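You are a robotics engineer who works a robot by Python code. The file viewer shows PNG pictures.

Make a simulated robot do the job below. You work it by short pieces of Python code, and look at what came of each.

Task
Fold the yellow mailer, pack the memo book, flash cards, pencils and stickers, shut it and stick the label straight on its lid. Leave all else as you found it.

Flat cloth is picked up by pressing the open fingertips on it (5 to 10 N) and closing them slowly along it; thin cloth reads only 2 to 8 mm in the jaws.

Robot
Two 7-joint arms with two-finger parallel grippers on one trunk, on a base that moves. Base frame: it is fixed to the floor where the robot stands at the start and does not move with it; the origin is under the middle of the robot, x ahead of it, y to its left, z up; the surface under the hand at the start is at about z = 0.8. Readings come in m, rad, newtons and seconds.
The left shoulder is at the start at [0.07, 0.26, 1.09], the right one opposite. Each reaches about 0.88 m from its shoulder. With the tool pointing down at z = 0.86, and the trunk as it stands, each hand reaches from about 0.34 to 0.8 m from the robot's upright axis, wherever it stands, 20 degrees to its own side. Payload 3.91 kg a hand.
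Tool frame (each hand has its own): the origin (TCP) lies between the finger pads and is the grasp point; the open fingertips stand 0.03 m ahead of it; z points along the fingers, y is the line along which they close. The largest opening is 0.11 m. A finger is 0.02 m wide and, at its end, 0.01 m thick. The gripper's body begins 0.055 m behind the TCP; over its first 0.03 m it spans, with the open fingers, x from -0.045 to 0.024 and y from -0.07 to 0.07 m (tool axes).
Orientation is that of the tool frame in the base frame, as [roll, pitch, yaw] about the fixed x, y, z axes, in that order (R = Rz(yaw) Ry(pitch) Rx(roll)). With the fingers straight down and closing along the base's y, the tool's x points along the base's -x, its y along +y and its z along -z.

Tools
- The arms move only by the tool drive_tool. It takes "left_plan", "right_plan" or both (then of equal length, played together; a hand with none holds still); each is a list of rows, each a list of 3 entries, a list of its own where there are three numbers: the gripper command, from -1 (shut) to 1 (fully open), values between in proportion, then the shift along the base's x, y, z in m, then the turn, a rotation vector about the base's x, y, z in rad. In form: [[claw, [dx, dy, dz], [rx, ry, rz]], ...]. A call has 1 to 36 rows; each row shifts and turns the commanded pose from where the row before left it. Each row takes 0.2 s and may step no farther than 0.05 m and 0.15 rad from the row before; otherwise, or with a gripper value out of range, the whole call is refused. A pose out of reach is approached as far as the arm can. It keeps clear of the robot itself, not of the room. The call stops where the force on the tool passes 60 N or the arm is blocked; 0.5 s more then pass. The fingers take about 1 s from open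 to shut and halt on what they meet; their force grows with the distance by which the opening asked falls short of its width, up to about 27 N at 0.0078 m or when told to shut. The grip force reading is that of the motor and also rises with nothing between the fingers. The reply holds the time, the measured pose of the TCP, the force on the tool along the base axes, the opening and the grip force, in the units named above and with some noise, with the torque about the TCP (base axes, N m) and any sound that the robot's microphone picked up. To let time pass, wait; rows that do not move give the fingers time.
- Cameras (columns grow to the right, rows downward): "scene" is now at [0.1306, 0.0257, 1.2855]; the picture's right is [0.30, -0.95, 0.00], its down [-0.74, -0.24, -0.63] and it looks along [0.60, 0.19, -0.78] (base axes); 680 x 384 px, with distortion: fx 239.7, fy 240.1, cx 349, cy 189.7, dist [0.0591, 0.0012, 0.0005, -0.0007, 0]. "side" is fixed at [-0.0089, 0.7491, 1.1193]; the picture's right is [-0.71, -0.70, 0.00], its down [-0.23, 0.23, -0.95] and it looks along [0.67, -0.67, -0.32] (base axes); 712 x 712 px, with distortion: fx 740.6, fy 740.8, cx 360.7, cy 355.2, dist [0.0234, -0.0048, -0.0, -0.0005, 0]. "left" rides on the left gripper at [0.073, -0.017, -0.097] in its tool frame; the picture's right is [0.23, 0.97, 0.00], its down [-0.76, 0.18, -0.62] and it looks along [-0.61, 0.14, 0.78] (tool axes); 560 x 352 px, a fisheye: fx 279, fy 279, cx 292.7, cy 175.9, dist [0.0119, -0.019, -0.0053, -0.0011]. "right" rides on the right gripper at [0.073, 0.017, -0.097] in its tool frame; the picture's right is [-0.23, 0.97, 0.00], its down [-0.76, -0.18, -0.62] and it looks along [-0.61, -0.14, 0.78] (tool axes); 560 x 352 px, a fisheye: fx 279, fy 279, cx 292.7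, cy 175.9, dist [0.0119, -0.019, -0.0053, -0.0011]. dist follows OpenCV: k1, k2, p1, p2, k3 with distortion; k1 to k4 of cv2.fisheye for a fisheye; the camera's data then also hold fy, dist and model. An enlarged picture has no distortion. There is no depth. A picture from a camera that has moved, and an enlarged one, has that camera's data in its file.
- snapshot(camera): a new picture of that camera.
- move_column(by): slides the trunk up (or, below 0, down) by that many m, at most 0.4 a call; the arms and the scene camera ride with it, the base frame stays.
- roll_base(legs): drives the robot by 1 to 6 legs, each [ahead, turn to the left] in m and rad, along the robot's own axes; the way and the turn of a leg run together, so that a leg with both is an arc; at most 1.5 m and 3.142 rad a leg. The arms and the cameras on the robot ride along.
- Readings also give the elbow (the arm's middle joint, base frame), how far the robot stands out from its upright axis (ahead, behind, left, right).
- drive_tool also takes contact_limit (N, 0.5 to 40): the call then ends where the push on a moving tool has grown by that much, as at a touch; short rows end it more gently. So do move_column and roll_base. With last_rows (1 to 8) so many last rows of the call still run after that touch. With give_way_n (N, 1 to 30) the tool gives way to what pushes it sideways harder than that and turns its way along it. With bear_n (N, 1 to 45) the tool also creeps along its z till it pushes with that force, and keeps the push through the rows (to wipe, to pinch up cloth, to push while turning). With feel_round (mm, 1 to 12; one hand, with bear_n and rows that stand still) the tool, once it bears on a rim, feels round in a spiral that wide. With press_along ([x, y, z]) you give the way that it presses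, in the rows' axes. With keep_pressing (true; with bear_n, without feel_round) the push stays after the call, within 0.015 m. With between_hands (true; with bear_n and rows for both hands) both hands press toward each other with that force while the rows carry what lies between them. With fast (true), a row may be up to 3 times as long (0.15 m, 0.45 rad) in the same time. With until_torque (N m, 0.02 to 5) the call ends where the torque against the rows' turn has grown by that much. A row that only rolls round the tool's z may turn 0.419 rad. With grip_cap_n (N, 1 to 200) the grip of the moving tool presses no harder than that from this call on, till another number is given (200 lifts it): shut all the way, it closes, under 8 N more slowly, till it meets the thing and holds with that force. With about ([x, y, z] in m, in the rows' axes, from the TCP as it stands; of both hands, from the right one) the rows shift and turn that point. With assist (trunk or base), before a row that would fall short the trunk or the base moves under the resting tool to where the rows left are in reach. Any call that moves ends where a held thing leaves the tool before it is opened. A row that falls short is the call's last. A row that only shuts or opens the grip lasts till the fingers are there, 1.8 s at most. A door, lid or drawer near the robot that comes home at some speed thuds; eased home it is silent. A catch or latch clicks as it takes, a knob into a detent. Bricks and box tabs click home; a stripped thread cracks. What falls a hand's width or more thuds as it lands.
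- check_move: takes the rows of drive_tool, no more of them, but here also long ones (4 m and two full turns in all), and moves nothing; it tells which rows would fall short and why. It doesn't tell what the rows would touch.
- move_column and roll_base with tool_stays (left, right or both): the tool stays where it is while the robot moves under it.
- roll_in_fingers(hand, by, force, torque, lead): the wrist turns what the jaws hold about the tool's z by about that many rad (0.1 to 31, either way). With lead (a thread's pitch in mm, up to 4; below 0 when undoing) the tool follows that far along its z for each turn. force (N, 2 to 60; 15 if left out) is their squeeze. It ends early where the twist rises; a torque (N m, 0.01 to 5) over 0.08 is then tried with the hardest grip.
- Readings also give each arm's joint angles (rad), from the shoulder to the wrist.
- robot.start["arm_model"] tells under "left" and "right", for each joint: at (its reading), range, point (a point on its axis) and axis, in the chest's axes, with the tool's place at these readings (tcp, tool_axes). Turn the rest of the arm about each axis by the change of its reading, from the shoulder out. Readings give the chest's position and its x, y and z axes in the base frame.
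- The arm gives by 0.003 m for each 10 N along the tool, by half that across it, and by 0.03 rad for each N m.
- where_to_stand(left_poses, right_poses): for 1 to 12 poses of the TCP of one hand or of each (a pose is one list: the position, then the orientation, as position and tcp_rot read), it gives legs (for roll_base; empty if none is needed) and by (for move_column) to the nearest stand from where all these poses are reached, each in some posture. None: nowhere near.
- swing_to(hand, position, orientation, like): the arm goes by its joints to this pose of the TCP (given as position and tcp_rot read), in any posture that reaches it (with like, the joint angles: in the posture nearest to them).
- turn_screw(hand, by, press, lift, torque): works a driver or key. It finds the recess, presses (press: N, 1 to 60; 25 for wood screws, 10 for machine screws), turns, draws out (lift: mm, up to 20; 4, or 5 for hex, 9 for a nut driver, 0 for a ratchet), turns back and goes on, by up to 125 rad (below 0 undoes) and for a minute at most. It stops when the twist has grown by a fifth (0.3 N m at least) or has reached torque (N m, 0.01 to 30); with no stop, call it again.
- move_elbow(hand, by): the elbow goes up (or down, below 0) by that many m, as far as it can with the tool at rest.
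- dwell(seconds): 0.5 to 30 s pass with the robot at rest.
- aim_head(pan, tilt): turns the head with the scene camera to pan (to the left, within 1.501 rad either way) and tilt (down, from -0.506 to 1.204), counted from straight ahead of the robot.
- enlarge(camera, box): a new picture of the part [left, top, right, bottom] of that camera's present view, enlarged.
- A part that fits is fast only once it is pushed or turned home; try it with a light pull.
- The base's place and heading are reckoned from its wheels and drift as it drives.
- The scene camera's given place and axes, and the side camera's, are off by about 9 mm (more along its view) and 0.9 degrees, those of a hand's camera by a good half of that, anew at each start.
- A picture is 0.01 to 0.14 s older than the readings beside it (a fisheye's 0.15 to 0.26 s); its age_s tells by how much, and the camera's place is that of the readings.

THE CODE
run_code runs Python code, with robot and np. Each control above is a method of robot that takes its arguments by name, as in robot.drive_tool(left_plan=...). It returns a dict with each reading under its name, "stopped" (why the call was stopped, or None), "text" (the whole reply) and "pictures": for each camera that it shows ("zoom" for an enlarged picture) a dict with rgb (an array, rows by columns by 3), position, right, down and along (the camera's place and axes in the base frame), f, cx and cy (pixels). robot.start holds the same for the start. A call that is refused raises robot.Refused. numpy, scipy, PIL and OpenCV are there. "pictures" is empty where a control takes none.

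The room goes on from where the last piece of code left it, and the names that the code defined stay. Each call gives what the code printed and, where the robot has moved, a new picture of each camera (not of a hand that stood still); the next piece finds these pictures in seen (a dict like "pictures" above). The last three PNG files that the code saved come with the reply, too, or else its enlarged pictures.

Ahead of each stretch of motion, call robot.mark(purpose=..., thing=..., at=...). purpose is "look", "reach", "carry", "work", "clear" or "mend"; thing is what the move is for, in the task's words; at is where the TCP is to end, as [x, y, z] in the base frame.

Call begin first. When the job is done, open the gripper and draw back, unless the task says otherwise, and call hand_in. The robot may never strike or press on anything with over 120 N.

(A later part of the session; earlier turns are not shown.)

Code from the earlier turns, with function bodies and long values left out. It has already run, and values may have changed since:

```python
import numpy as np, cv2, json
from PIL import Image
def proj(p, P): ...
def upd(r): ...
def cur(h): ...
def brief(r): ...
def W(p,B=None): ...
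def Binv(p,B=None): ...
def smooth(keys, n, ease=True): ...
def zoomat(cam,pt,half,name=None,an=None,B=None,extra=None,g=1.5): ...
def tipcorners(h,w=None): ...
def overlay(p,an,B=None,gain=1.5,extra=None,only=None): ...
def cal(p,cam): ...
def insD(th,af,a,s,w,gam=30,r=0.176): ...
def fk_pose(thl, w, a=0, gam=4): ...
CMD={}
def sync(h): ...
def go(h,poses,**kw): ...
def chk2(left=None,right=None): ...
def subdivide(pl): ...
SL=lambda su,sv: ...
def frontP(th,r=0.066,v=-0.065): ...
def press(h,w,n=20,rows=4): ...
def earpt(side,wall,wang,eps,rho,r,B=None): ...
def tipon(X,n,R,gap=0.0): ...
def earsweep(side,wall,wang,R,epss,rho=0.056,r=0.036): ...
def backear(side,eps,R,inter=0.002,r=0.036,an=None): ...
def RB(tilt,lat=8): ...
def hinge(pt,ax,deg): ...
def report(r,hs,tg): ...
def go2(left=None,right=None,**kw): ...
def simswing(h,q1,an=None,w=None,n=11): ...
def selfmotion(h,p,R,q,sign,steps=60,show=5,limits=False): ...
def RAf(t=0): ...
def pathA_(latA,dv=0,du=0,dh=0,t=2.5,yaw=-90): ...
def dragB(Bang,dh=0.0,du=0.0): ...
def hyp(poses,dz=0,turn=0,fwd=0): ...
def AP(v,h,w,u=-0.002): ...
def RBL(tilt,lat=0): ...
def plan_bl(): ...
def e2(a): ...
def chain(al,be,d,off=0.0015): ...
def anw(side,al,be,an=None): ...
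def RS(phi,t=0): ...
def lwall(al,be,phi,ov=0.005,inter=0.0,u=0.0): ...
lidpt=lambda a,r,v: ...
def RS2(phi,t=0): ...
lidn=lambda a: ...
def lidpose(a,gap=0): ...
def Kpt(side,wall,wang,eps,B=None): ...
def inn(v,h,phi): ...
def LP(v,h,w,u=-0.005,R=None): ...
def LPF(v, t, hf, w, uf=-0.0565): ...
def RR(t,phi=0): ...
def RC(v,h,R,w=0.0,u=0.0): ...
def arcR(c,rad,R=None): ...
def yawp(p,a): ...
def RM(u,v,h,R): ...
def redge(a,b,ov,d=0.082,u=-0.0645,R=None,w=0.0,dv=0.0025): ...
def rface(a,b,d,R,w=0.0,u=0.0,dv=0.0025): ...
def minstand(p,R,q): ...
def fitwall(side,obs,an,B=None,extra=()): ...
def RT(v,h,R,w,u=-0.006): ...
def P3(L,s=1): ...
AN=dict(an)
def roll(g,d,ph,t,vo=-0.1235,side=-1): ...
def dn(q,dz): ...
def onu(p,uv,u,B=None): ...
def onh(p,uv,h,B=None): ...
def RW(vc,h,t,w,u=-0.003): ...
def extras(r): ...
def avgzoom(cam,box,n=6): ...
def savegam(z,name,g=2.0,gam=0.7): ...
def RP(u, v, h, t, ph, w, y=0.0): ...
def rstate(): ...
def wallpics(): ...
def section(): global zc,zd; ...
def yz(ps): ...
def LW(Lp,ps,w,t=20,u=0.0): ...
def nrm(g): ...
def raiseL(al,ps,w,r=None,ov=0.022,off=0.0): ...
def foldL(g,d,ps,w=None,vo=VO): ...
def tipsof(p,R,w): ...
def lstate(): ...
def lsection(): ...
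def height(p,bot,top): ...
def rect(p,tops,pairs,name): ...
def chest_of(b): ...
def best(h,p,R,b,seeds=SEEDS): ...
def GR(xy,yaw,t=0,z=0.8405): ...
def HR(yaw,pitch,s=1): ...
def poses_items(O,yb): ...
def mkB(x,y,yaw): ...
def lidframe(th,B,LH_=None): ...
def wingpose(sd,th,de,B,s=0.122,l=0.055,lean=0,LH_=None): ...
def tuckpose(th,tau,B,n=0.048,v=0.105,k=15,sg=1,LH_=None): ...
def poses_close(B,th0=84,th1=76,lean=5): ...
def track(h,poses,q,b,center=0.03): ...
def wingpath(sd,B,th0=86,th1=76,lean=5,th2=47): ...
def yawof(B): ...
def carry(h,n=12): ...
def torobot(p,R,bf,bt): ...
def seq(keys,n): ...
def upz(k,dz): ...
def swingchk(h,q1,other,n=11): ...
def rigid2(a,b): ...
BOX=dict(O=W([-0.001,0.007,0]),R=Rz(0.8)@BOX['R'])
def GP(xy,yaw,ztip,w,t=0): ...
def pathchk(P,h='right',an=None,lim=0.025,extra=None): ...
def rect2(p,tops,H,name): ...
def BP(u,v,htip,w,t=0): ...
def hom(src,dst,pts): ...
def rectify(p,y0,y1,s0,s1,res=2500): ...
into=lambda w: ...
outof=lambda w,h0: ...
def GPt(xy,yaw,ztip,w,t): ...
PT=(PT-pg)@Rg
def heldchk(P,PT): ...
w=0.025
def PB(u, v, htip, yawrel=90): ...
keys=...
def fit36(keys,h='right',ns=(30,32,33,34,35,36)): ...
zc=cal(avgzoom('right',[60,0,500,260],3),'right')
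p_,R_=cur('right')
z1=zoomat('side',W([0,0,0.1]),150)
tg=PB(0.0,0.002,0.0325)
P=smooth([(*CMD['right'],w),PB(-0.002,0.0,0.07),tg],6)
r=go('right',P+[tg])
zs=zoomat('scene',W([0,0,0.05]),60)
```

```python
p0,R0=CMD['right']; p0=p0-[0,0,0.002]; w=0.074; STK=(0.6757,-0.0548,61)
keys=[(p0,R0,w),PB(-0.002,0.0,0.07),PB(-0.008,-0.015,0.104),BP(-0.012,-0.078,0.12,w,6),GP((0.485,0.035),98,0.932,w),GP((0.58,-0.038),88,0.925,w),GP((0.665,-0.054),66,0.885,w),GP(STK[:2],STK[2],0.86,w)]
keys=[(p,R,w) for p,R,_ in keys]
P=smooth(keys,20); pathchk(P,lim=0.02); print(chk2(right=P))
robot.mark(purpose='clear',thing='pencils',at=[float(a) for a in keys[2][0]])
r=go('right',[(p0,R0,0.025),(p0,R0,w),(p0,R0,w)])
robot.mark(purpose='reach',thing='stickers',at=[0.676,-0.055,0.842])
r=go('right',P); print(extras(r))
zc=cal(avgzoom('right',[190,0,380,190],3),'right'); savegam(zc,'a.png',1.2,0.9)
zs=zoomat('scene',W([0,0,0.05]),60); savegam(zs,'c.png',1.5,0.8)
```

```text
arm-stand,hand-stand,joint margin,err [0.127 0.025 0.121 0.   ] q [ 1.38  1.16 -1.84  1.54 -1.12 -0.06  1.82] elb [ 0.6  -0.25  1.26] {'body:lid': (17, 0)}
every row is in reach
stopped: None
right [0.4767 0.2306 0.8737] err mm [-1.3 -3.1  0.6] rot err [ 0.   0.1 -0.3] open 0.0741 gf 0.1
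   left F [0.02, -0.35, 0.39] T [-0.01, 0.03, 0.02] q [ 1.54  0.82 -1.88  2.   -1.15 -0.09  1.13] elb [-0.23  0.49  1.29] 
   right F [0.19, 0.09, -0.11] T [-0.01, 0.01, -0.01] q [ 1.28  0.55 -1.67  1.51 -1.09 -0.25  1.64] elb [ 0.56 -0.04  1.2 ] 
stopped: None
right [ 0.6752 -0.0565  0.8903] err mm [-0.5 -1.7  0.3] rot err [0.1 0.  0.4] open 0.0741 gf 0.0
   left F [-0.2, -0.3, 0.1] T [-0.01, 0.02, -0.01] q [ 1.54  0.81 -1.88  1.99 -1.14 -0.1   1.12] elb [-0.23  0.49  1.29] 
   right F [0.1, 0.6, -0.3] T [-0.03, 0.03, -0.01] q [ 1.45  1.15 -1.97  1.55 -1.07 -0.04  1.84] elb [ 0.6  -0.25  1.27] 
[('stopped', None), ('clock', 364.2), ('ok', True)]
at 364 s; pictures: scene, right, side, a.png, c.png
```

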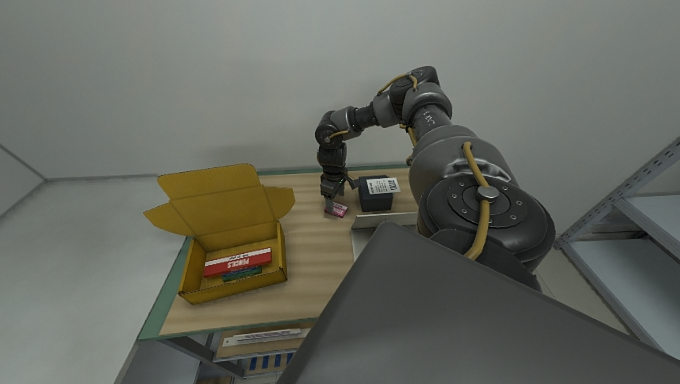

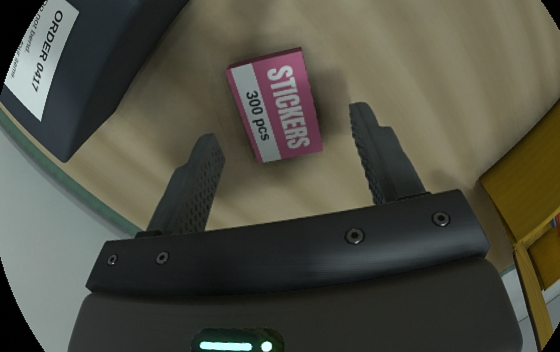

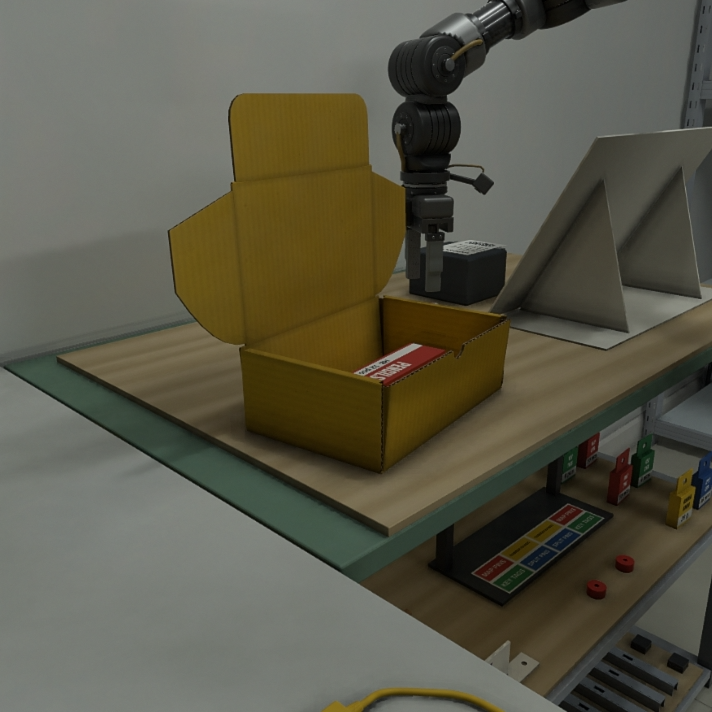

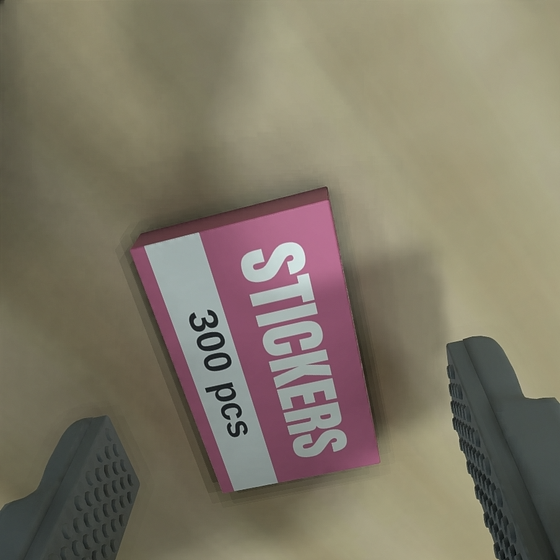

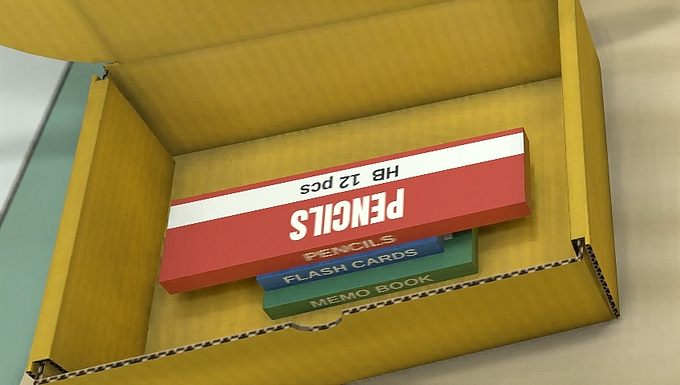

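```python
C=rect2(zc,[(130,250),(329,199),(379,463),(231,492)],0.0135,'stickers')
zlabH=cal(avgzoom('right',[0,0,130,170],4),'right')
cen=C.mean(0); e=(C[2]-C[1])+(C[3]-C[0]); yaw=np.degrees(np.arctan2(e[1],e[0])); print(yaw)
tg=GP(cen[:2]+[0.001,0.0015],yaw,0.812,0.07)
P=smooth([(*CMD['right'],0.074),tg],5); pathchk(P); print(chk2(right=P))
r=go('right',P); print('tips z',tipcorners('right')[:,2].min().round(4))
if abs(r['right_ft_force'][2])<8:
    r=go('right',[(tg[0],tg[1],0.03)]*3,grip_cap_n=20); print(extras(r))
print('tips z',tipcorners('right')[:,2].min().round(4))
```

```text
stickers centre [ 0.6813 -0.0519  0.8215] sides [0.0496, 0.0756, 0.0465, 0.0755] dirs [152.6, 62.1, -27.5, -115.6]
63.20965335241869
arm-stand,hand-stand,joint margin,err [0.171 0.075 0.411 0.   ] q [ 1.29  1.08 -1.9   1.4  -0.98 -0.04  1.74] elb [ 0.6  -0.23  1.24] {}
every row is in reach
stopped: None
right [ 0.6818 -0.0526  0.8416] err mm [-0.5 -2.2 -0.4] rot err [-0.2  0.3 -0. ] open 0.0708 gf 0.1
   left F [0.0, -0.6, 0.1] T [-0.01, 0.01, 0.02] q [ 1.54  0.82 -1.88  2.   -1.15 -0.09  1.13] elb [-0.23  0.49  1.28] 
   right F [0.7, 0.9, 0.4] T [-0.02, -0.03, -0.01] q [ 1.38  1.08 -2.03  1.43 -0.94 -0.    1.78] elb [ 0.61 -0.22  1.25] 
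tips z 0.8114
stopped: None
right [ 0.6831 -0.054   0.8405] err mm [ 0.8 -3.6 -1.5] rot err [ 0.2  0.1 -0.1] open 0.0492 gf 15.5
   left F [0.23, 0.15, 0.13] T [-0.02, -0.01, 0.0] q [ 1.54  0.82 -1.88  2.   -1.15 -0.09  1.13] elb [-0.23  0.49  1.28] 
   right F [0.05, 0.05, -0.02] T [-0.06, -0.02, 0.03] q [ 1.37  1.08 -2.03  1.43 -0.93 -0.    1.78] elb [ 0.6  -0.23  1.25] 
[('stopped', None), ('clock', 367.5), ('ok', True)]
tips z 0.8104
at 368 s; pictures: scene, right, side, 1281_zoom.png, 1282_zoom.png, 1283_zoom.png
```

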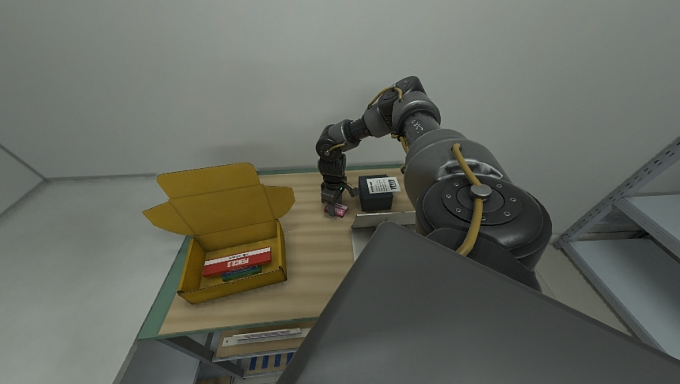

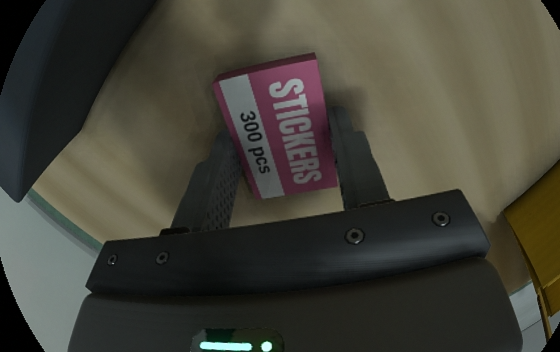

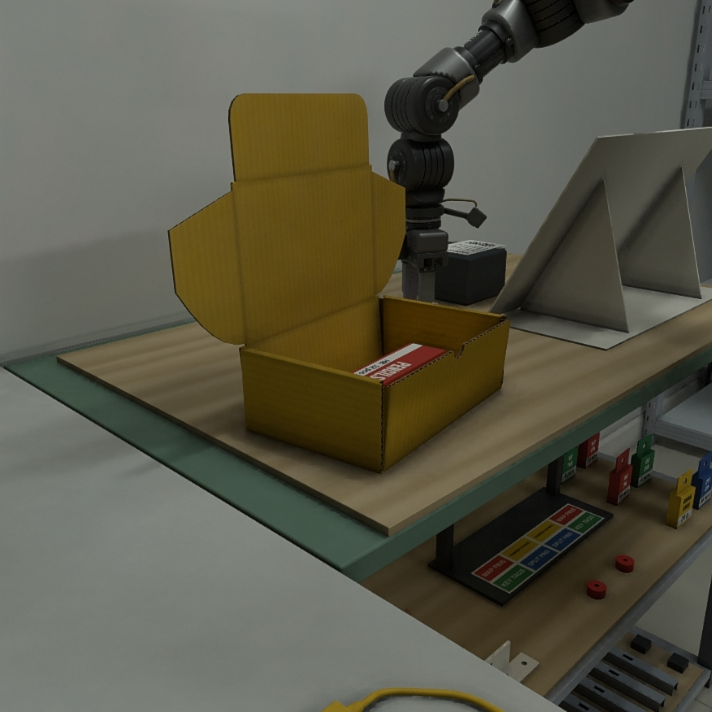

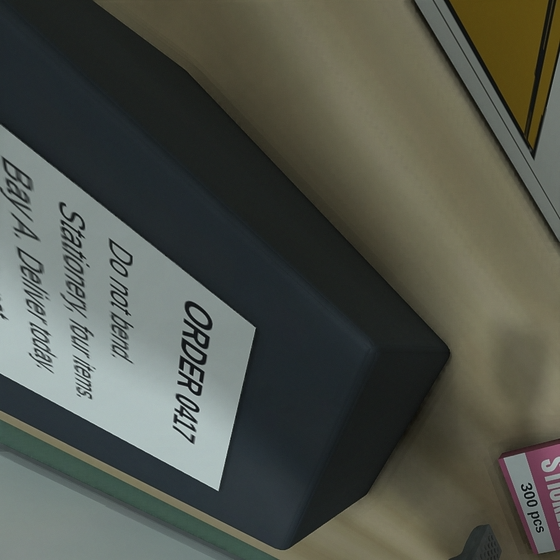

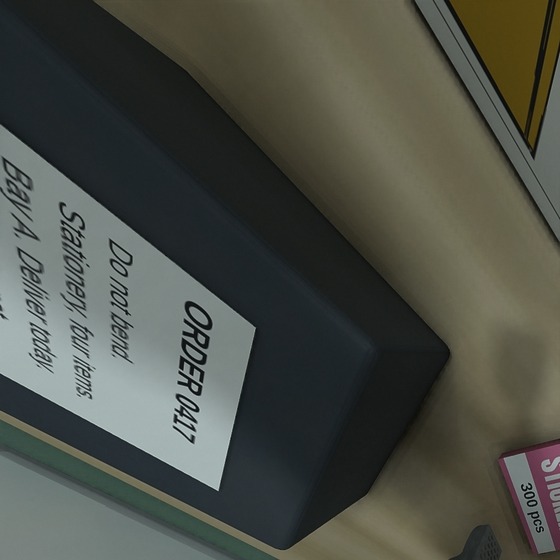

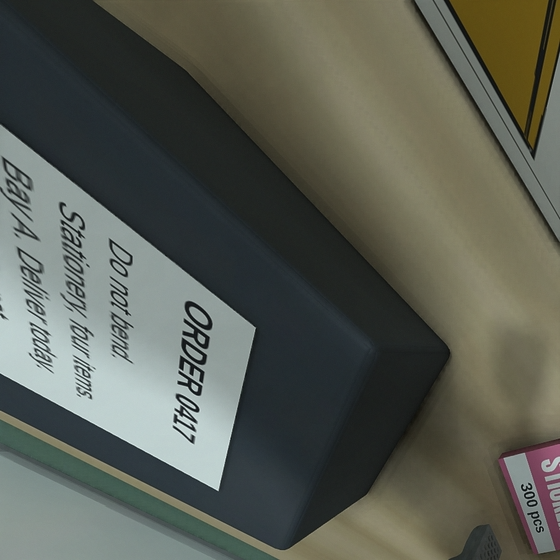

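```python
w=0.03
keys=[(*CMD['right'],w),GP((0.672,-0.053),66,0.87,w),GP((0.585,-0.036),88,0.925,w),GP((0.487,0.038),99,0.932,w),BP(-0.012,-0.07,0.12,w),BP(-0.004,-0.006,0.098,w),BP(-0.001,0.002,0.07,w),BP(0.0,0.003,0.0455,w)]
P=smooth(keys,20); pathchk(P,lim=0.018); print(chk2(right=P))
robot.mark(purpose='carry',thing='stickers',at=[float(a) for a in keys[-1][0]])
r=go('right',P+[P[-1]]); print(extras(r)); print('tips h',Binv(tipcorners('right'))[:,2].min().round(4))
z1=zoomat('side',W([0,0,0.06]),90); savegam(z1,'b.png',1.8,0.8)
```

```text
arm-stand,hand-stand,joint margin,err [0.132 0.031 0.16  0.   ] q [ 1.46  0.36 -1.95  1.37 -1.14 -0.02  1.77] elb [0.53 0.03 1.25] {'body:lid': (16, 19)}
every row is in reach
stopped: None
right [0.4768 0.2366 0.8869] err mm [-0.4 -1.1  0.2] rot err [ 0.2 -0.   0.1] open 0.0492 gf 16.4
   left F [-0.5, 0.2, -0.3] T [0.02, 0.02, -0.02] q [ 1.55  0.82 -1.88  2.   -1.15 -0.09  1.13] elb [-0.23  0.49  1.28] 
   right F [0.6, 0.7, 2.3] T [-0.03, 0.0, 0.01] q [ 1.48  0.37 -1.96  1.38 -1.14 -0.01  1.78] elb [0.54 0.03 1.25] 
[('stopped', None), ('clock', 371.9), ('ok', True)]
tips h 0.0456
at 372 s; pictures: scene, right, side, b.png
```

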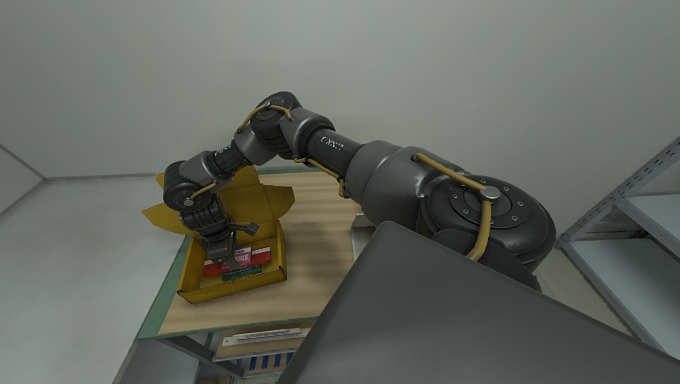

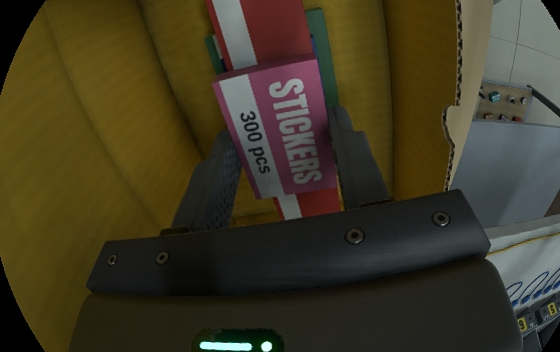

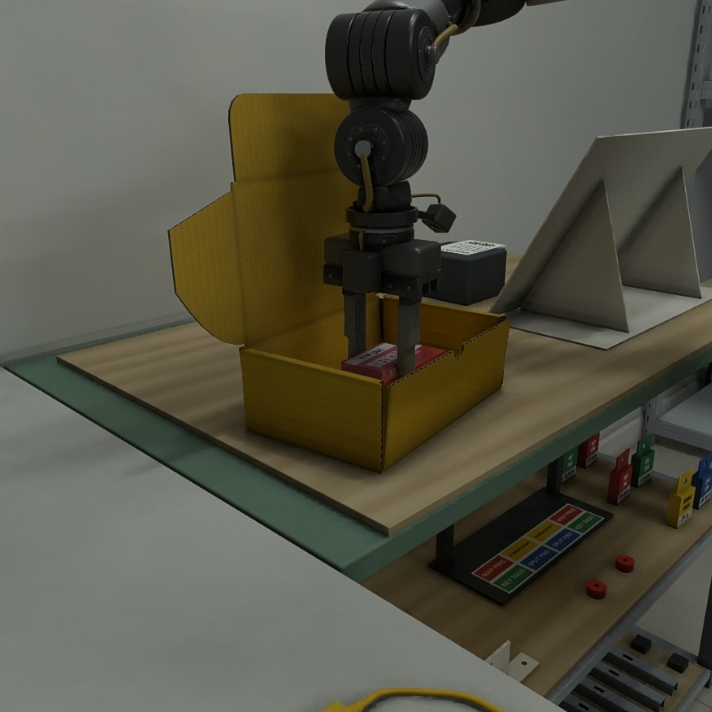

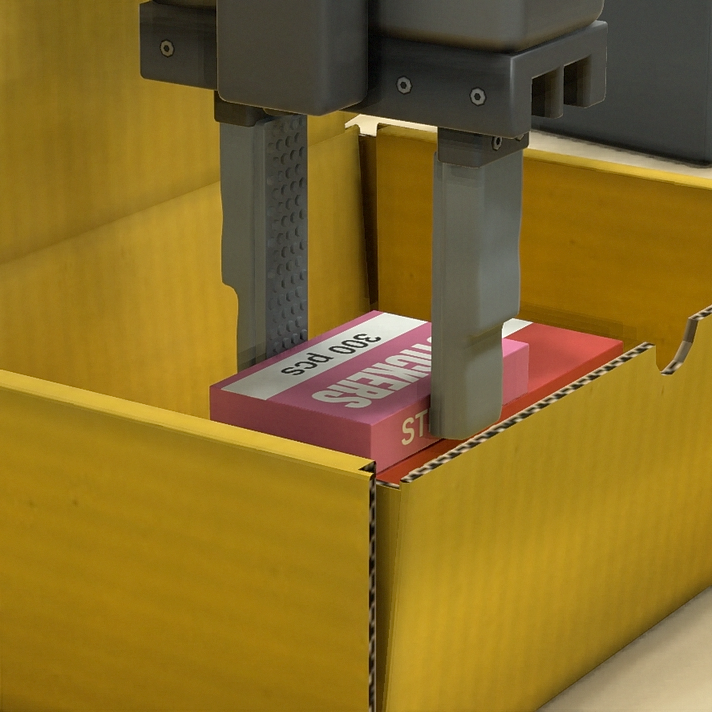

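```python
def wingpath(sd,B,th0=86,th1=76,lean=8,th2=47):
    return [wingpose(sd,th0+(th1-th0)*k,95*k,B,lean=lean) for k in np.linspace(0,1,10)]+[wingpose(sd,th1+(th2-th1)*k,95,B,lean=lean) for k in np.linspace(0,1,7)[1:]]
for b in [(-0.024,-0.0994,0.45,1.42),(-0.024,-0.0994,0.6,1.42),(-0.024,-0.0994,0.3,1.42),(-0.0765,0.118,0.187,1.42),(-0.06,0.05,0.3,1.42),(-0.12,-0.2,0.6,1.42)]:
    print(b)
    for h,sd in(('left',1),('right',-1)):
        Pw=wingpath(sd,BOX); o=best(h,*Pw[0],b)
        if o[3] is None: print('  ',h,'no',o[0]); continue
        w_,out=track(h,Pw,o[3],b,center=0.015); print('  ',h,w_,[ (x[0].round(2).tolist()) for x in (out[0],out[9],out[-1])],out[-1][1].round(2))
```

```text
(-0.024, -0.0994, 0.45, 1.42)
   left [0.212 1.    0.   ] [[1.13, 0.06, 0.02, 0.25, -0.67, -1.3, -1.25], [0.49, -0.06, 0.06, 1.43, -0.74, -1.54, 0.53], [0.17, 0.27, -0.38, 1.63, -0.17, -0.79, 0.5]] [-0.03  0.29  1.06]
   right [0.    0.105 0.01 ] [[1.46, 0.13, -1.95, 1.07, -1.02, 0.07, 1.24], [1.12, -0.02, -1.39, 1.15, -1.46, -0.86, 3.0], [0.88, 0.02, -1.62, 1.36, -0.82, -1.54, 2.69]] [ 0.41 -0.16  1.18]
(-0.024, -0.0994, 0.6, 1.42)
   left no -0.09350873045356281
   right [0.    0.075 0.107] [[1.46, 0.39, -1.91, 1.31, -1.02, -0.04, 1.35], [1.05, 0.19, -1.29, 1.31, -1.47, -0.9, 3.0], [0.77, 0.17, -1.43, 1.49, -0.96, -1.68, 2.76]] [ 0.42 -0.15  1.15]
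(-0.024, -0.0994, 0.3, 1.42)
   left [0.335 1.    0.   ] [[1.4, 0.35, -1.91, 0.59, -1.11, 0.35, 0.22], [1.07, 0.68, -1.34, 1.54, -1.11, -0.61, 2.18], [0.69, 0.83, -1.53, 1.75, 0.24, -0.82, 1.37]] [0.06 0.47 1.21]
   right [0.141 0.122 0.   ] [[1.37, -0.16, -1.81, 0.62, -1.14, 0.08, 0.92], [1.11, -0.21, -1.36, 0.94, -1.32, -0.89, 2.72], [0.93, -0.13, -1.75, 1.24, -0.64, -1.42, 2.53]] [ 0.38 -0.17  1.19]
(-0.0765, 0.118, 0.187, 1.42)
   left [0.205 1.    0.   ] [[1.49, 0.26, -2.04, 1.05, -0.95, 0.2, 0.87], [1.21, 0.31, -1.58, 1.52, -1.26, -0.7, 2.77], [1.14, 0.34, -2.14, 1.74, -0.18, -1.32, 2.36]] [0.24 0.55 1.25]
   right [0.19  0.148 0.   ] [[1.48, 0.21, -2.03, 1.02, -0.96, 0.2, 0.9], [1.2, 0.25, -1.58, 1.48, -1.28, -0.7, 2.79], [1.12, 0.29, -2.08, 1.7, -0.29, -1.34, 2.42]] [ 0.38 -0.15  1.24]
(-0.06, 0.05, 0.3, 1.42)
   left [0.279 1.    0.   ] [[1.49, 0.17, -2.11, 0.87, -0.93, 0.34, 0.72], [1.2, 0.34, -1.56, 1.49, -1.19, -0.66, 2.56], [1.1, 0.43, -2.13, 1.72, 0.2, -1.18, 1.9]] [0.18 0.54 1.24]
   right [0.006 0.127 0.   ] [[1.48, 0.26, -1.99, 1.15, -0.98, 0.1, 1.05], [1.21, 0.2, -1.6, 1.48, -1.35, -0.71, 2.98], [1.01, 0.25, -1.86, 1.65, -0.68, -1.45, 2.68]] [ 0.4  -0.15  1.21]
(-0.12, -0.2, 0.6, 1.42)
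   left no -0.5488125660716029
   right [0.05  0.146 0.   ] [[1.16, -0.12, 0.04, 0.2, -0.0, -1.23, -1.08], [0.86, -0.35, -0.3, 0.63, 0.84, -1.18, 0.13], [0.58, -0.29, -0.75, 0.77, 0.95, -0.77, 0.43]] [ 0.19 -0.15  1.13]
at 372 s; pictures: none, as the robot has not moved
```

```python
def off(pose,d): return (pose[0]+d,pose[1])
for b in [(-0.024,-0.0994,0.26,1.42),(-0.024,-0.0994,0.32,1.42),(-0.024,-0.0994,0.38,1.42)]:
    print(b); o_,S,N,V=lidframe(47,BOX)
    Pw=wingpath(1,BOX); o=best('left',*Pw[0],b,seeds=[np.array([1.45,0.4,-1.9,0.8,-1.1,0.3,0.4])]); 
    if o[3] is None: print('no'); continue
    w_,out=track('left',Pw,o[3],b,center=0.015); q=out[-1][0]; print('  L wing',w_)
    t0=tuckpose(47,0,BOX); keys=[Pw[-1],off(Pw[-1],0.045*S),off(Pw[-1],0.055*S+0.04*V),off(t0,-0.07*t0[1][:,2]),t0]
    w_,out=track('left',seq(keys,30),q,b,center=0.015); q=out[-1][0]; print('  L to tuck',w_,q.round(2),out[-1][1].round(2))
    Pt=[tuckpose(47-6*k,102*k,BOX) for k in np.linspace(0,1,14)]+[tuckpose(41-18*k,102,BOX) for k in np.linspace(0,1,5)]
    w_,out=track('left',Pt,q,b,center=0.015); q=out[-1][0]; print('  L tuck',w_,q.round(2),out[-1][1].round(2))
    Pw=wingpath(-1,BOX); o=best('right',*Pw[0],b,seeds=[np.array([1.45,0.1,-1.9,0.8,-1.1,0.1,1.0])]); w_,out=track('right',Pw,o[3],b,center=0.015); q=out[-1][0]; print('  R wing',w_)
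    yb=yawof(BOX); wait=GP(W([-0.07,-0.2,0])[:2],yb+25,1.03,0,30)[:2]; pr1=GP(W([-0.035,-0.03,0])[:2],yb+25,0.99,0,30)[:2]; pr2=GP(W([-0.045,-0.03,0])[:2],yb+25,0.893,0,30)[:2]
    keys=[Pw[-1],off(Pw[-1],0.045*S),off(Pw[-1],0.05*S-0.06*V),wait,pr1,pr2]
    w_,out=track('right',seq(keys,40),q,b,center=0.015); q=out[-1][0]; print('  R press',w_,q.round(2),out[-1][1].round(2))
```

```text
(-0.024, -0.0994, 0.26, 1.42)
  L wing [0.378 1.    0.   ]
  L to tuck [0.    1.    0.252] [ 0.88  0.5  -1.58  0.37 -0.    2.01  0.13] [0.2  0.39 1.2 ]
  L tuck [0.    1.    0.023] [ 0.8   0.37 -1.85  0.08  0.    1.74 -2.25] [0.19 0.34 1.16]
  R wing [0.137 0.126 0.   ]
  R press [0.136 0.104 0.   ] [ 0.63 -0.24 -1.17  1.05 -0.25 -1.14  1.1 ] [ 0.3  -0.16  1.14]
(-0.024, -0.0994, 0.32, 1.42)
  L wing [0.347 1.    0.   ]
  L to tuck [0.    1.    0.281] [ 0.91  0.32 -1.62  0.11  0.    2.01  0.15] [0.21 0.35 1.19]
  L tuck [0.    1.    0.206] [ 0.89  0.49 -1.91  0.51  0.    1.49 -2.23] [0.16 0.4  1.19]
  R wing [0.127 0.121 0.   ]
  R press [0.188 0.094 0.   ] [ 0.61 -0.18 -1.13  1.13 -0.22 -1.19  1.08] [ 0.3  -0.17  1.13]
(-0.024, -0.0994, 0.38, 1.42)
  L wing [0.284 1.    0.   ]
  L to tuck [0.   1.   0.26] [ 0.95  0.45 -1.65  0.51  0.    1.85  0.17] [0.16 0.4  1.21]
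  L tuck [0.    1.    0.135] [ 0.85  0.27 -1.93  0.11  0.    1.71 -2.21] [0.17 0.34 1.17]
  R wing [0.046 0.116 0.   ]
  R press [0.24  0.085 0.   ] [ 0.58 -0.12 -1.09  1.2  -0.19 -1.23  1.07] [ 0.31 -0.17  1.12]
at 372 s; pictures: none, as the robot has not moved
```

```python
def simclose(b,B):
    print(b); o_,S,N,V=lidframe(47,B)
    Pw=wingpath(1,B); o=best('left',*Pw[0],b,seeds=[np.array([1.45,0.4,-1.9,0.8,-1.1,0.3,0.4])]); 
    w_,out=track('left',Pw,o[3],b,center=0.015); q=out[-1][0]; print('  L wing',w_)
    t0=tuckpose(47,0,B); keys=[Pw[-1],off(Pw[-1],0.045*S),off(Pw[-1],0.055*S+0.04*V),off(t0,-0.06*t0[1][:,2]),t0]
    w_,out=track('left',seq(keys,30),q,b,center=0.015); q=out[-1][0]; print('  L to tuck',w_,q.round(2),out[-1][1].round(2))
    Pt=[tuckpose(47-6*k,102*k,B) for k in np.linspace(0,1,14)]+[tuckpose(41-18*k,102,B) for k in np.linspace(0,1,5)]
    w_,out=track('left',Pt,q,b,center=0.015); q=out[-1][0]; print('  L tuck',w_,q.round(2),out[-1][1].round(2))
    Pw=wingpath(-1,B); o=best('right',*Pw[0],b,seeds=[np.array([1.45,0.1,-1.9,0.8,-1.1,0.1,1.0])]); w_,out=track('right',Pw,o[3],b,center=0.015); q=out[-1][0]; print('  R wing',w_)
    yb=yawof(B); wait=GP(W([-0.07,-0.2,0],B)[:2],yb+25,1.03,0,30)[:2]; pr1=GP(W([-0.035,-0.03,0],B)[:2],yb+25,0.99,0,30)[:2]; pr2=GP(W([-0.045,-0.03,0],B)[:2],yb+25,0.893,0,30)[:2]
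    keys=[Pw[-1],off(Pw[-1],0.045*S),off(Pw[-1],0.05*S-0.06*V),wait,pr1,pr2]
    w_,out=track('right',seq(keys,40),q,b,center=0.015); q=out[-1][0]; print('  R press',w_,q.round(2),out[-1][1].round(2))
for b in [(-0.0765,0.118,0.187,1.42),(-0.06,0.13,0.14,1.42),(-0.07,0.10,0.13,1.42),(-0.05,0.15,0.12,1.42)]: simclose(b,BOX)
```

```text
(-0.0765, 0.118, 0.187, 1.42)
  L wing [0.153 1.    0.   ]
  L to tuck [0.    1.    1.261] [ 1.54 -0.14 -2.57  2.23 -1.47 -2.01  3.  ] [0.32 0.39 1.38]
  L tuck [0.    1.    1.961] [ 1.22 -0.04 -2.57  2.06 -1.47 -2.01  0.42] [0.29 0.42 1.27]
  R wing [0.159 0.147 0.   ]
  R press [0.285 0.144 0.   ] [ 0.94  0.26 -1.58  1.54 -0.75 -0.89  1.93] [ 0.35 -0.14  1.2 ]
(-0.06, 0.13, 0.14, 1.42)
  L wing [0.072 1.    0.   ]
  L to tuck [0.    1.    1.222] [ 1.54 -0.11 -2.57  2.27 -1.47 -2.01  3.  ] [0.35 0.39 1.38]
  L tuck [0.    1.    1.959] [ 1.2  -0.01 -2.57  2.09 -1.47 -2.01  0.39] [0.32 0.42 1.26]
  R wing [0.15  0.146 0.   ]
  R press [0.282 0.142 0.   ] [ 0.94  0.24 -1.61  1.57 -0.75 -0.9   1.94] [ 0.35 -0.14  1.2 ]
(-0.07, 0.1, 0.13, 1.42)
  L wing [0.158 1.    0.   ]
  L to tuck [0.    1.    1.278] [ 1.54 -0.05 -2.57  2.28 -1.47 -2.01  3.  ] [0.34 0.38 1.38]
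  L tuck [0.    1.    1.965] [ 1.21  0.04 -2.57  2.1  -1.47 -2.01  0.39] [0.31 0.41 1.26]
  R wing [0.159 0.147 0.   ]
  R press [0.154 0.144 0.   ] [ 0.93  0.15 -1.57  1.46 -0.76 -0.89  1.88] [ 0.34 -0.14  1.19]
(-0.05, 0.15, 0.12, 1.42)
  L wing [0.    1.    0.003]
  L to tuck [0.   1.   1.18] [ 1.53 -0.13 -2.57  2.28 -1.47 -2.01  3.  ] [0.37 0.39 1.38]
  L tuck [0.    1.    1.848] [ 1.19 -0.03 -2.57  2.1  -1.47 -2.01  0.39] [0.33 0.43 1.26]
  R wing [0.149 0.147 0.   ]
  R press [0.126 0.142 0.   ] [ 0.95  0.27 -1.65  1.63 -0.74 -0.91  1.95] [ 0.36 -0.14  1.2 ]
at 372 s; pictures: none, as the robot has not moved
```

```python
p0,R0=CMD['right']; w=0.068
keys=[(p0,R0,w),BP(-0.002,0.002,0.09,w),BP(-0.03,0.002,0.118,w),GP((0.378,0.222),125,0.93,0.04)]
P=[(p0,R0,w)]*2+smooth(keys,9); pathchk(P,lim=0.018); print(chk2(right=P))
robot.mark(purpose='clear',thing='stickers',at=[float(a) for a in keys[-1][0]])
r=go('right',P,grip_cap_n=200); print(extras(r))
z1=zoomat('side',W([0,0,0.06]),110); savegam(z1,'b.png',1.8,0.8)
zc=cal(avgzoom('right',[0,0,330,260],3),'right'); savegam(zc,'a.png',1.5,0.8)
```

```text
arm-stand,hand-stand,joint margin,err [0.207 0.22  0.207 0.   ] q [ 1.63  0.3  -1.94  1.76 -1.22 -0.01  1.78] elb [0.52 0.05 1.31] {'body:lid': (16, 0)}
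every row is in reach
stopped: None
right [0.3773 0.2224 0.9589] err mm [-0.7  0.4 -1.1] rot err [ 0.3 -0.1  0.2] open 0.0395 gf 0.0
   left F [0.5, 0.0, 0.5] T [-0.03, 0.04, -0.02] q [ 1.53  0.81 -1.88  1.99 -1.14 -0.1   1.12] elb [-0.23  0.49  1.29] 
   right F [-0.4, 0.5, 0.6] T [-0.01, 0.04, -0.01] q [ 1.6   0.3  -1.94  1.76 -1.21 -0.04  1.77] elb [0.52 0.05 1.31] 
[('stopped', None), ('clock', 375.4), ('ok', True)]
at 375 s; pictures: scene, right, side, b.png, a.png
```

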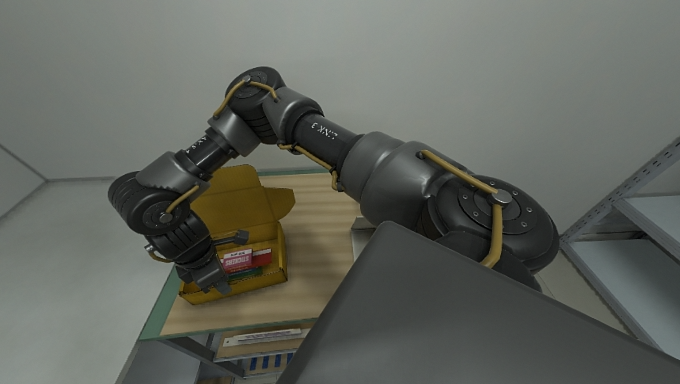

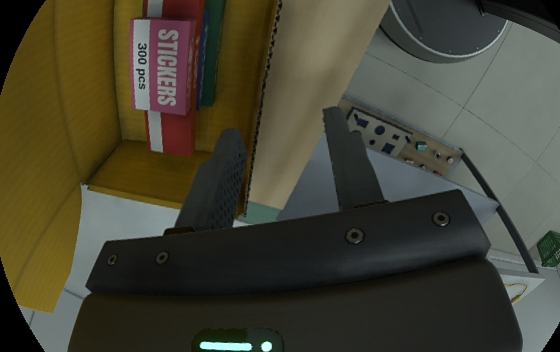

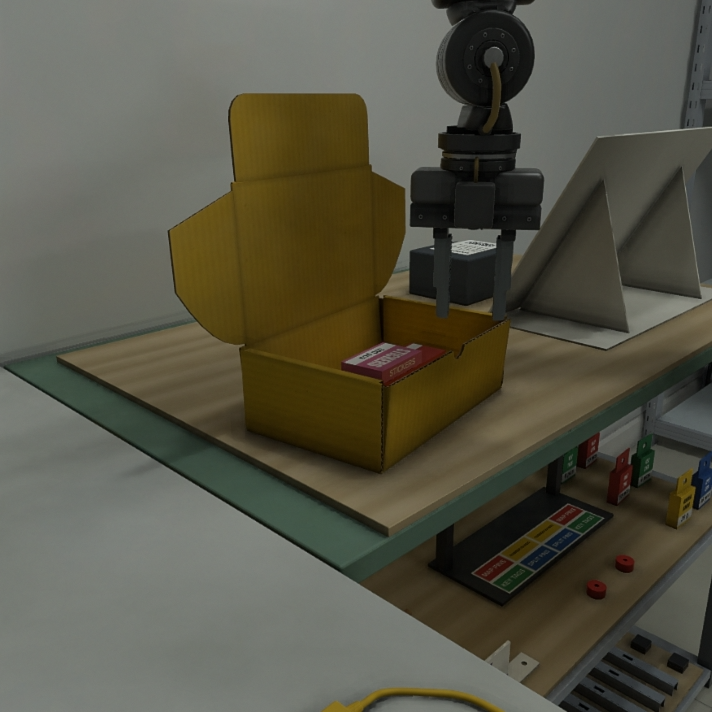

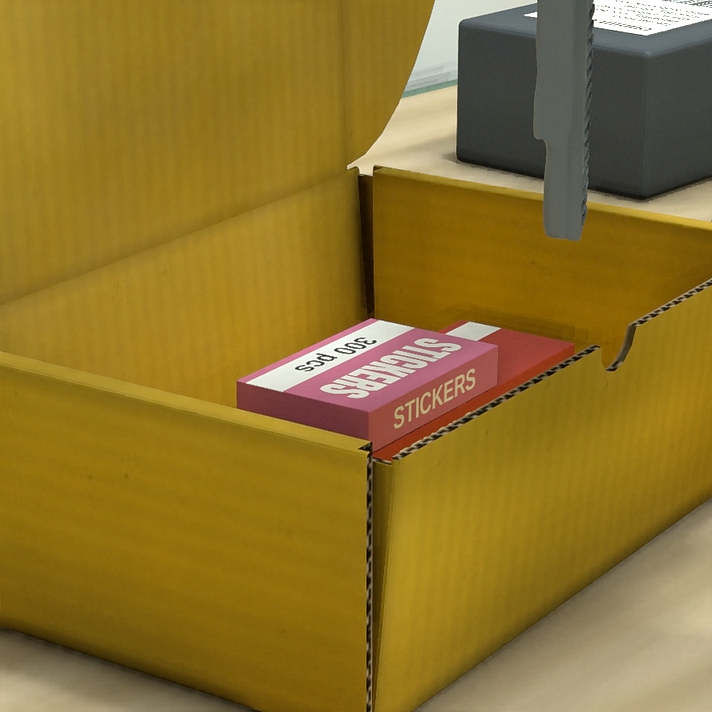

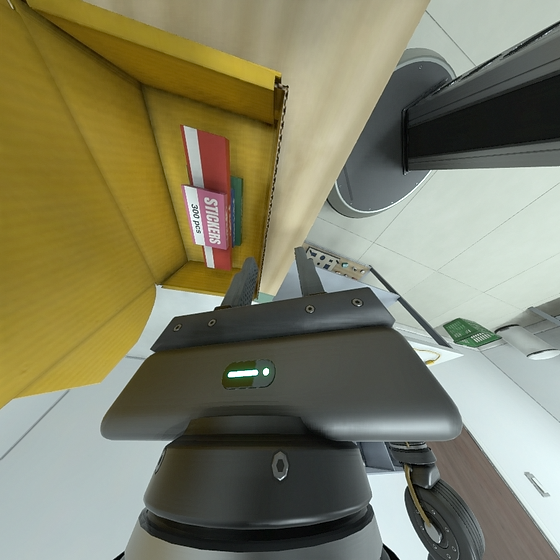

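```python
robot.mark(purpose='reach',thing='yellow mailer lid',at=[0.595,0.085,1.015])
r=upd(robot.move_column(by=0.118)); CMD['left']=CMD['right']=None; print(r['stopped'],r['chest position'])
bx,by,bh=r['robot x, y, heading']; tx,ty,th=-0.0765,0.115,0.187
hd=np.arctan2(ty-by,tx-bx); legs=[[0,float(hd-bh)],[float(np.hypot(tx-bx,ty-by)),0],[0,float(th-hd)]]; print(legs)
r=upd(robot.roll_base(legs=legs)); brief(r); print(extras(r))
r=upd(robot.aim_head(pan=0.0,tilt=0.88))
```

```text
None [-0.0196, -0.0986, 1.4263]
[[0, 0.8715003135652989], [0.22071048910280636, 0], [0, -1.6235003135652988]]
stopped: None
left [0.3456 0.4433 1.0654] rot [-3.141  0.14   1.667] F [0.3, -0.2, 0.2] T [-0.02, -0.01, 0.01] open 0.0445 gf 0.0
    q [1.52, 0.812, -1.876, 1.981, -1.141, -0.106, 1.114] elbow [0.2197, 0.6635, 1.4048]
right [0.4348 0.0387 1.0782] rot [-3.14  -0.002 -1.783] F [-0.5, 0.0, -0.3] T [-0.04, -0.02, 0.0] open 0.0395 gf 0.0
    q [1.597, 0.302, -1.93, 1.754, -1.218, -0.04, 1.766] elbow [0.4039, -0.1794, 1.4279]
t 385.6 base [-0.0743, 0.1121, 0.114] chest [-0.0711, 0.1141, 1.4269]
[('stopped', None), ('clock', 385.6)]
at 387 s; pictures: scene, right, left, side
```

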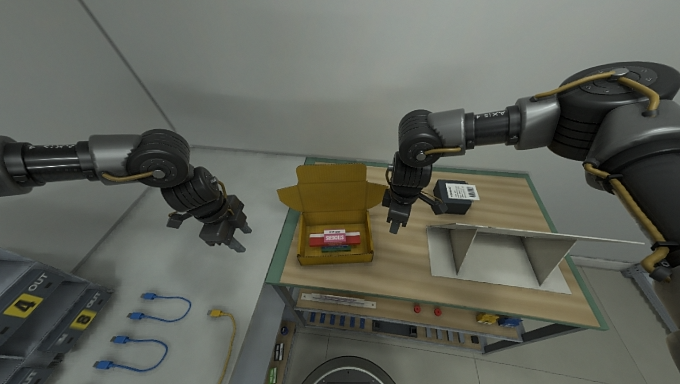

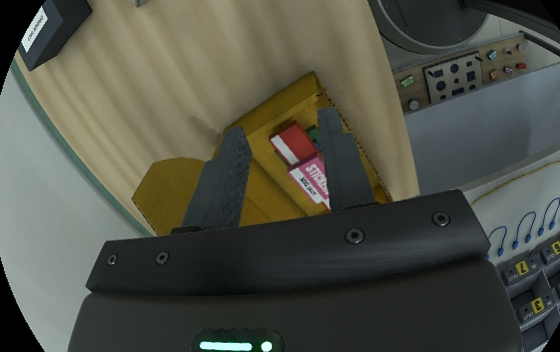

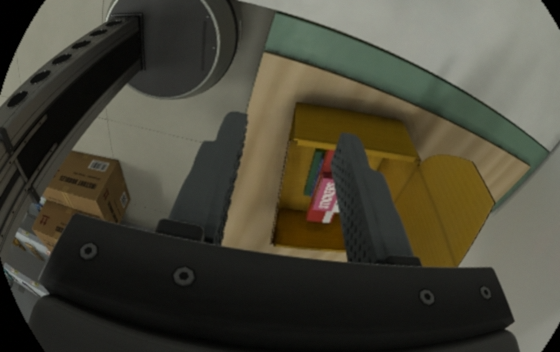

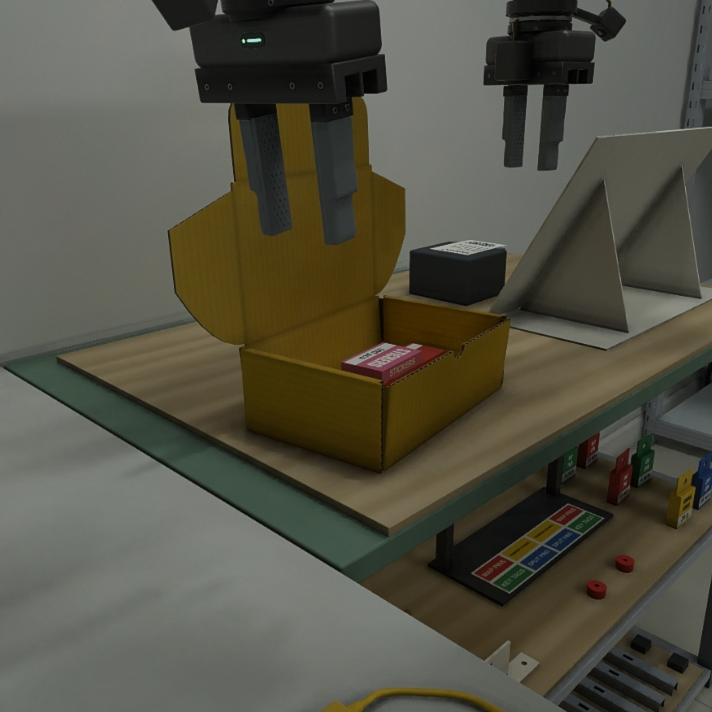

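```python
def mark_pts(z,pts,name,g=2.2):
    im=(np.clip(z['rgb']*g/255,0,1)**0.7*255).astype(np.uint8).copy()
    for i,uv in enumerate(proj(z,pts)): cv2.circle(im,(int(round(uv[0]*16)),int(round(uv[1]*16))),32,(255,0,0),-1,cv2.LINE_AA,4); cv2.putText(im,str(i),(int(uv[0])+3,int(uv[1])+12),0,0.4,(255,255,0),1)
    Image.fromarray(im).save(name)
zsl_raw=avgzoom('side',[240,150,370,280],4); zsl=cal(zsl_raw,'side'); mark_pts(zsl,tipcorners('left'),'a.png')
zsr_raw=avgzoom('side',[485,105,580,200],4); zsr=cal(zsr_raw,'side'); mark_pts(zsr,tipcorners('right'),'b.png')
print(proj(zsl,tipcorners('left')).round(0).tolist()); print(proj(zsr,tipcorners('right')).round(0).tolist())
zs=cal(avgzoom('scene',[250,150,430,270],4),'scene'); Image.fromarray(overlay(zs,AN,BOX,1.4)).save('c.png')
```

```text
[[188.0, 466.0], [131.0, 457.0], [303.0, 421.0], [245.0, 413.0], [464.0, 507.0], [530.0, 517.0], [577.0, 459.0], [642.0, 468.0]]
[[505.0, 464.0], [558.0, 469.0], [405.0, 472.0], [457.0, 477.0], [305.0, 445.0], [257.0, 440.0], [206.0, 452.0], [159.0, 447.0]]
at 387 s; pictures: a.png, b.png, c.png
```

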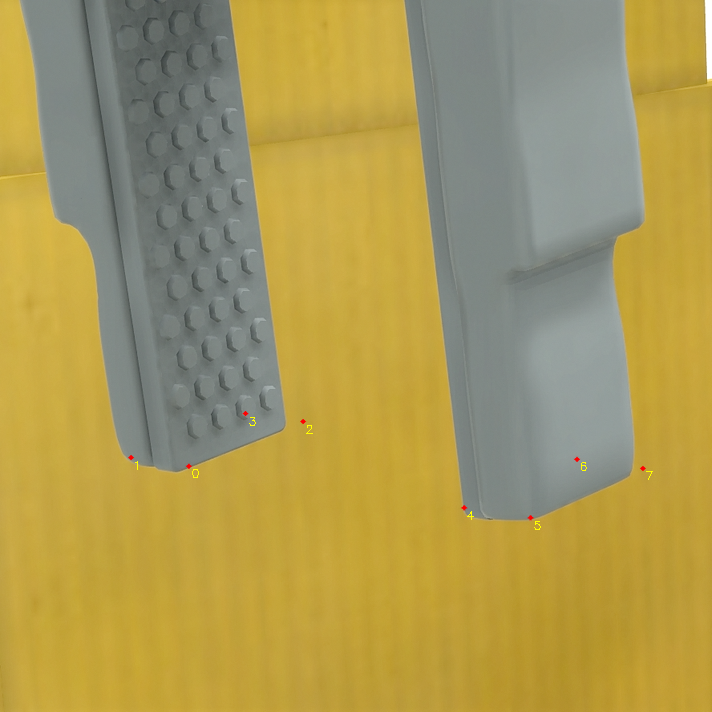

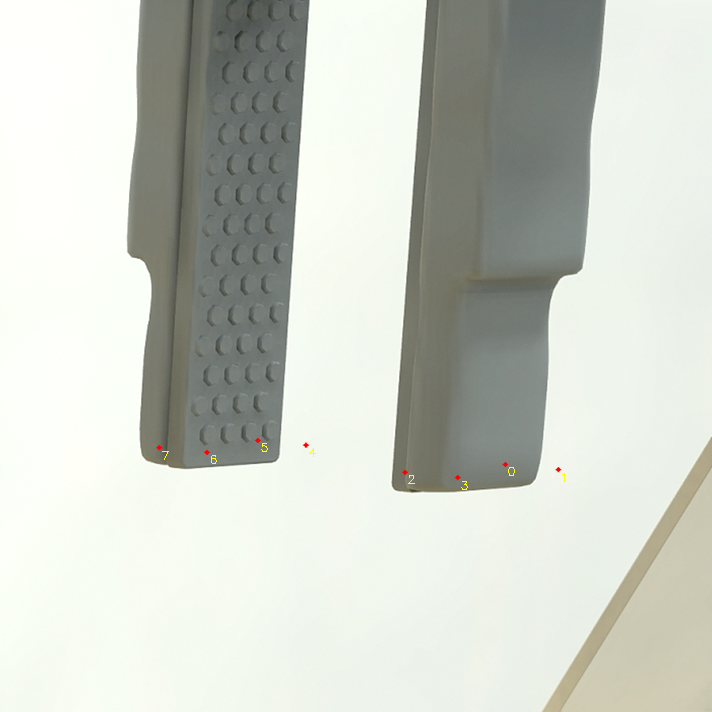

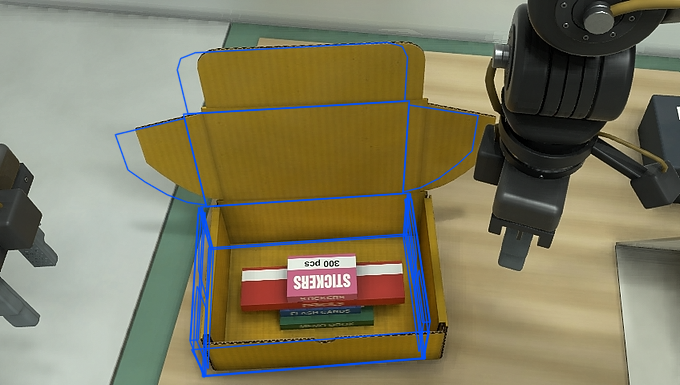

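```python
zl=cal(avgzoom('left',[240,70,520,290],3),'left'); savegam(zl,'a.png',1.7,0.8)
zr=cal(avgzoom('right',[120,50,400,250],3),'right'); savegam(zr,'b.png',1.7,0.8)
savegam(zs,'c.png',1.5,0.8)
```

```text
at 387 s; pictures: a.png, b.png, c.png
```

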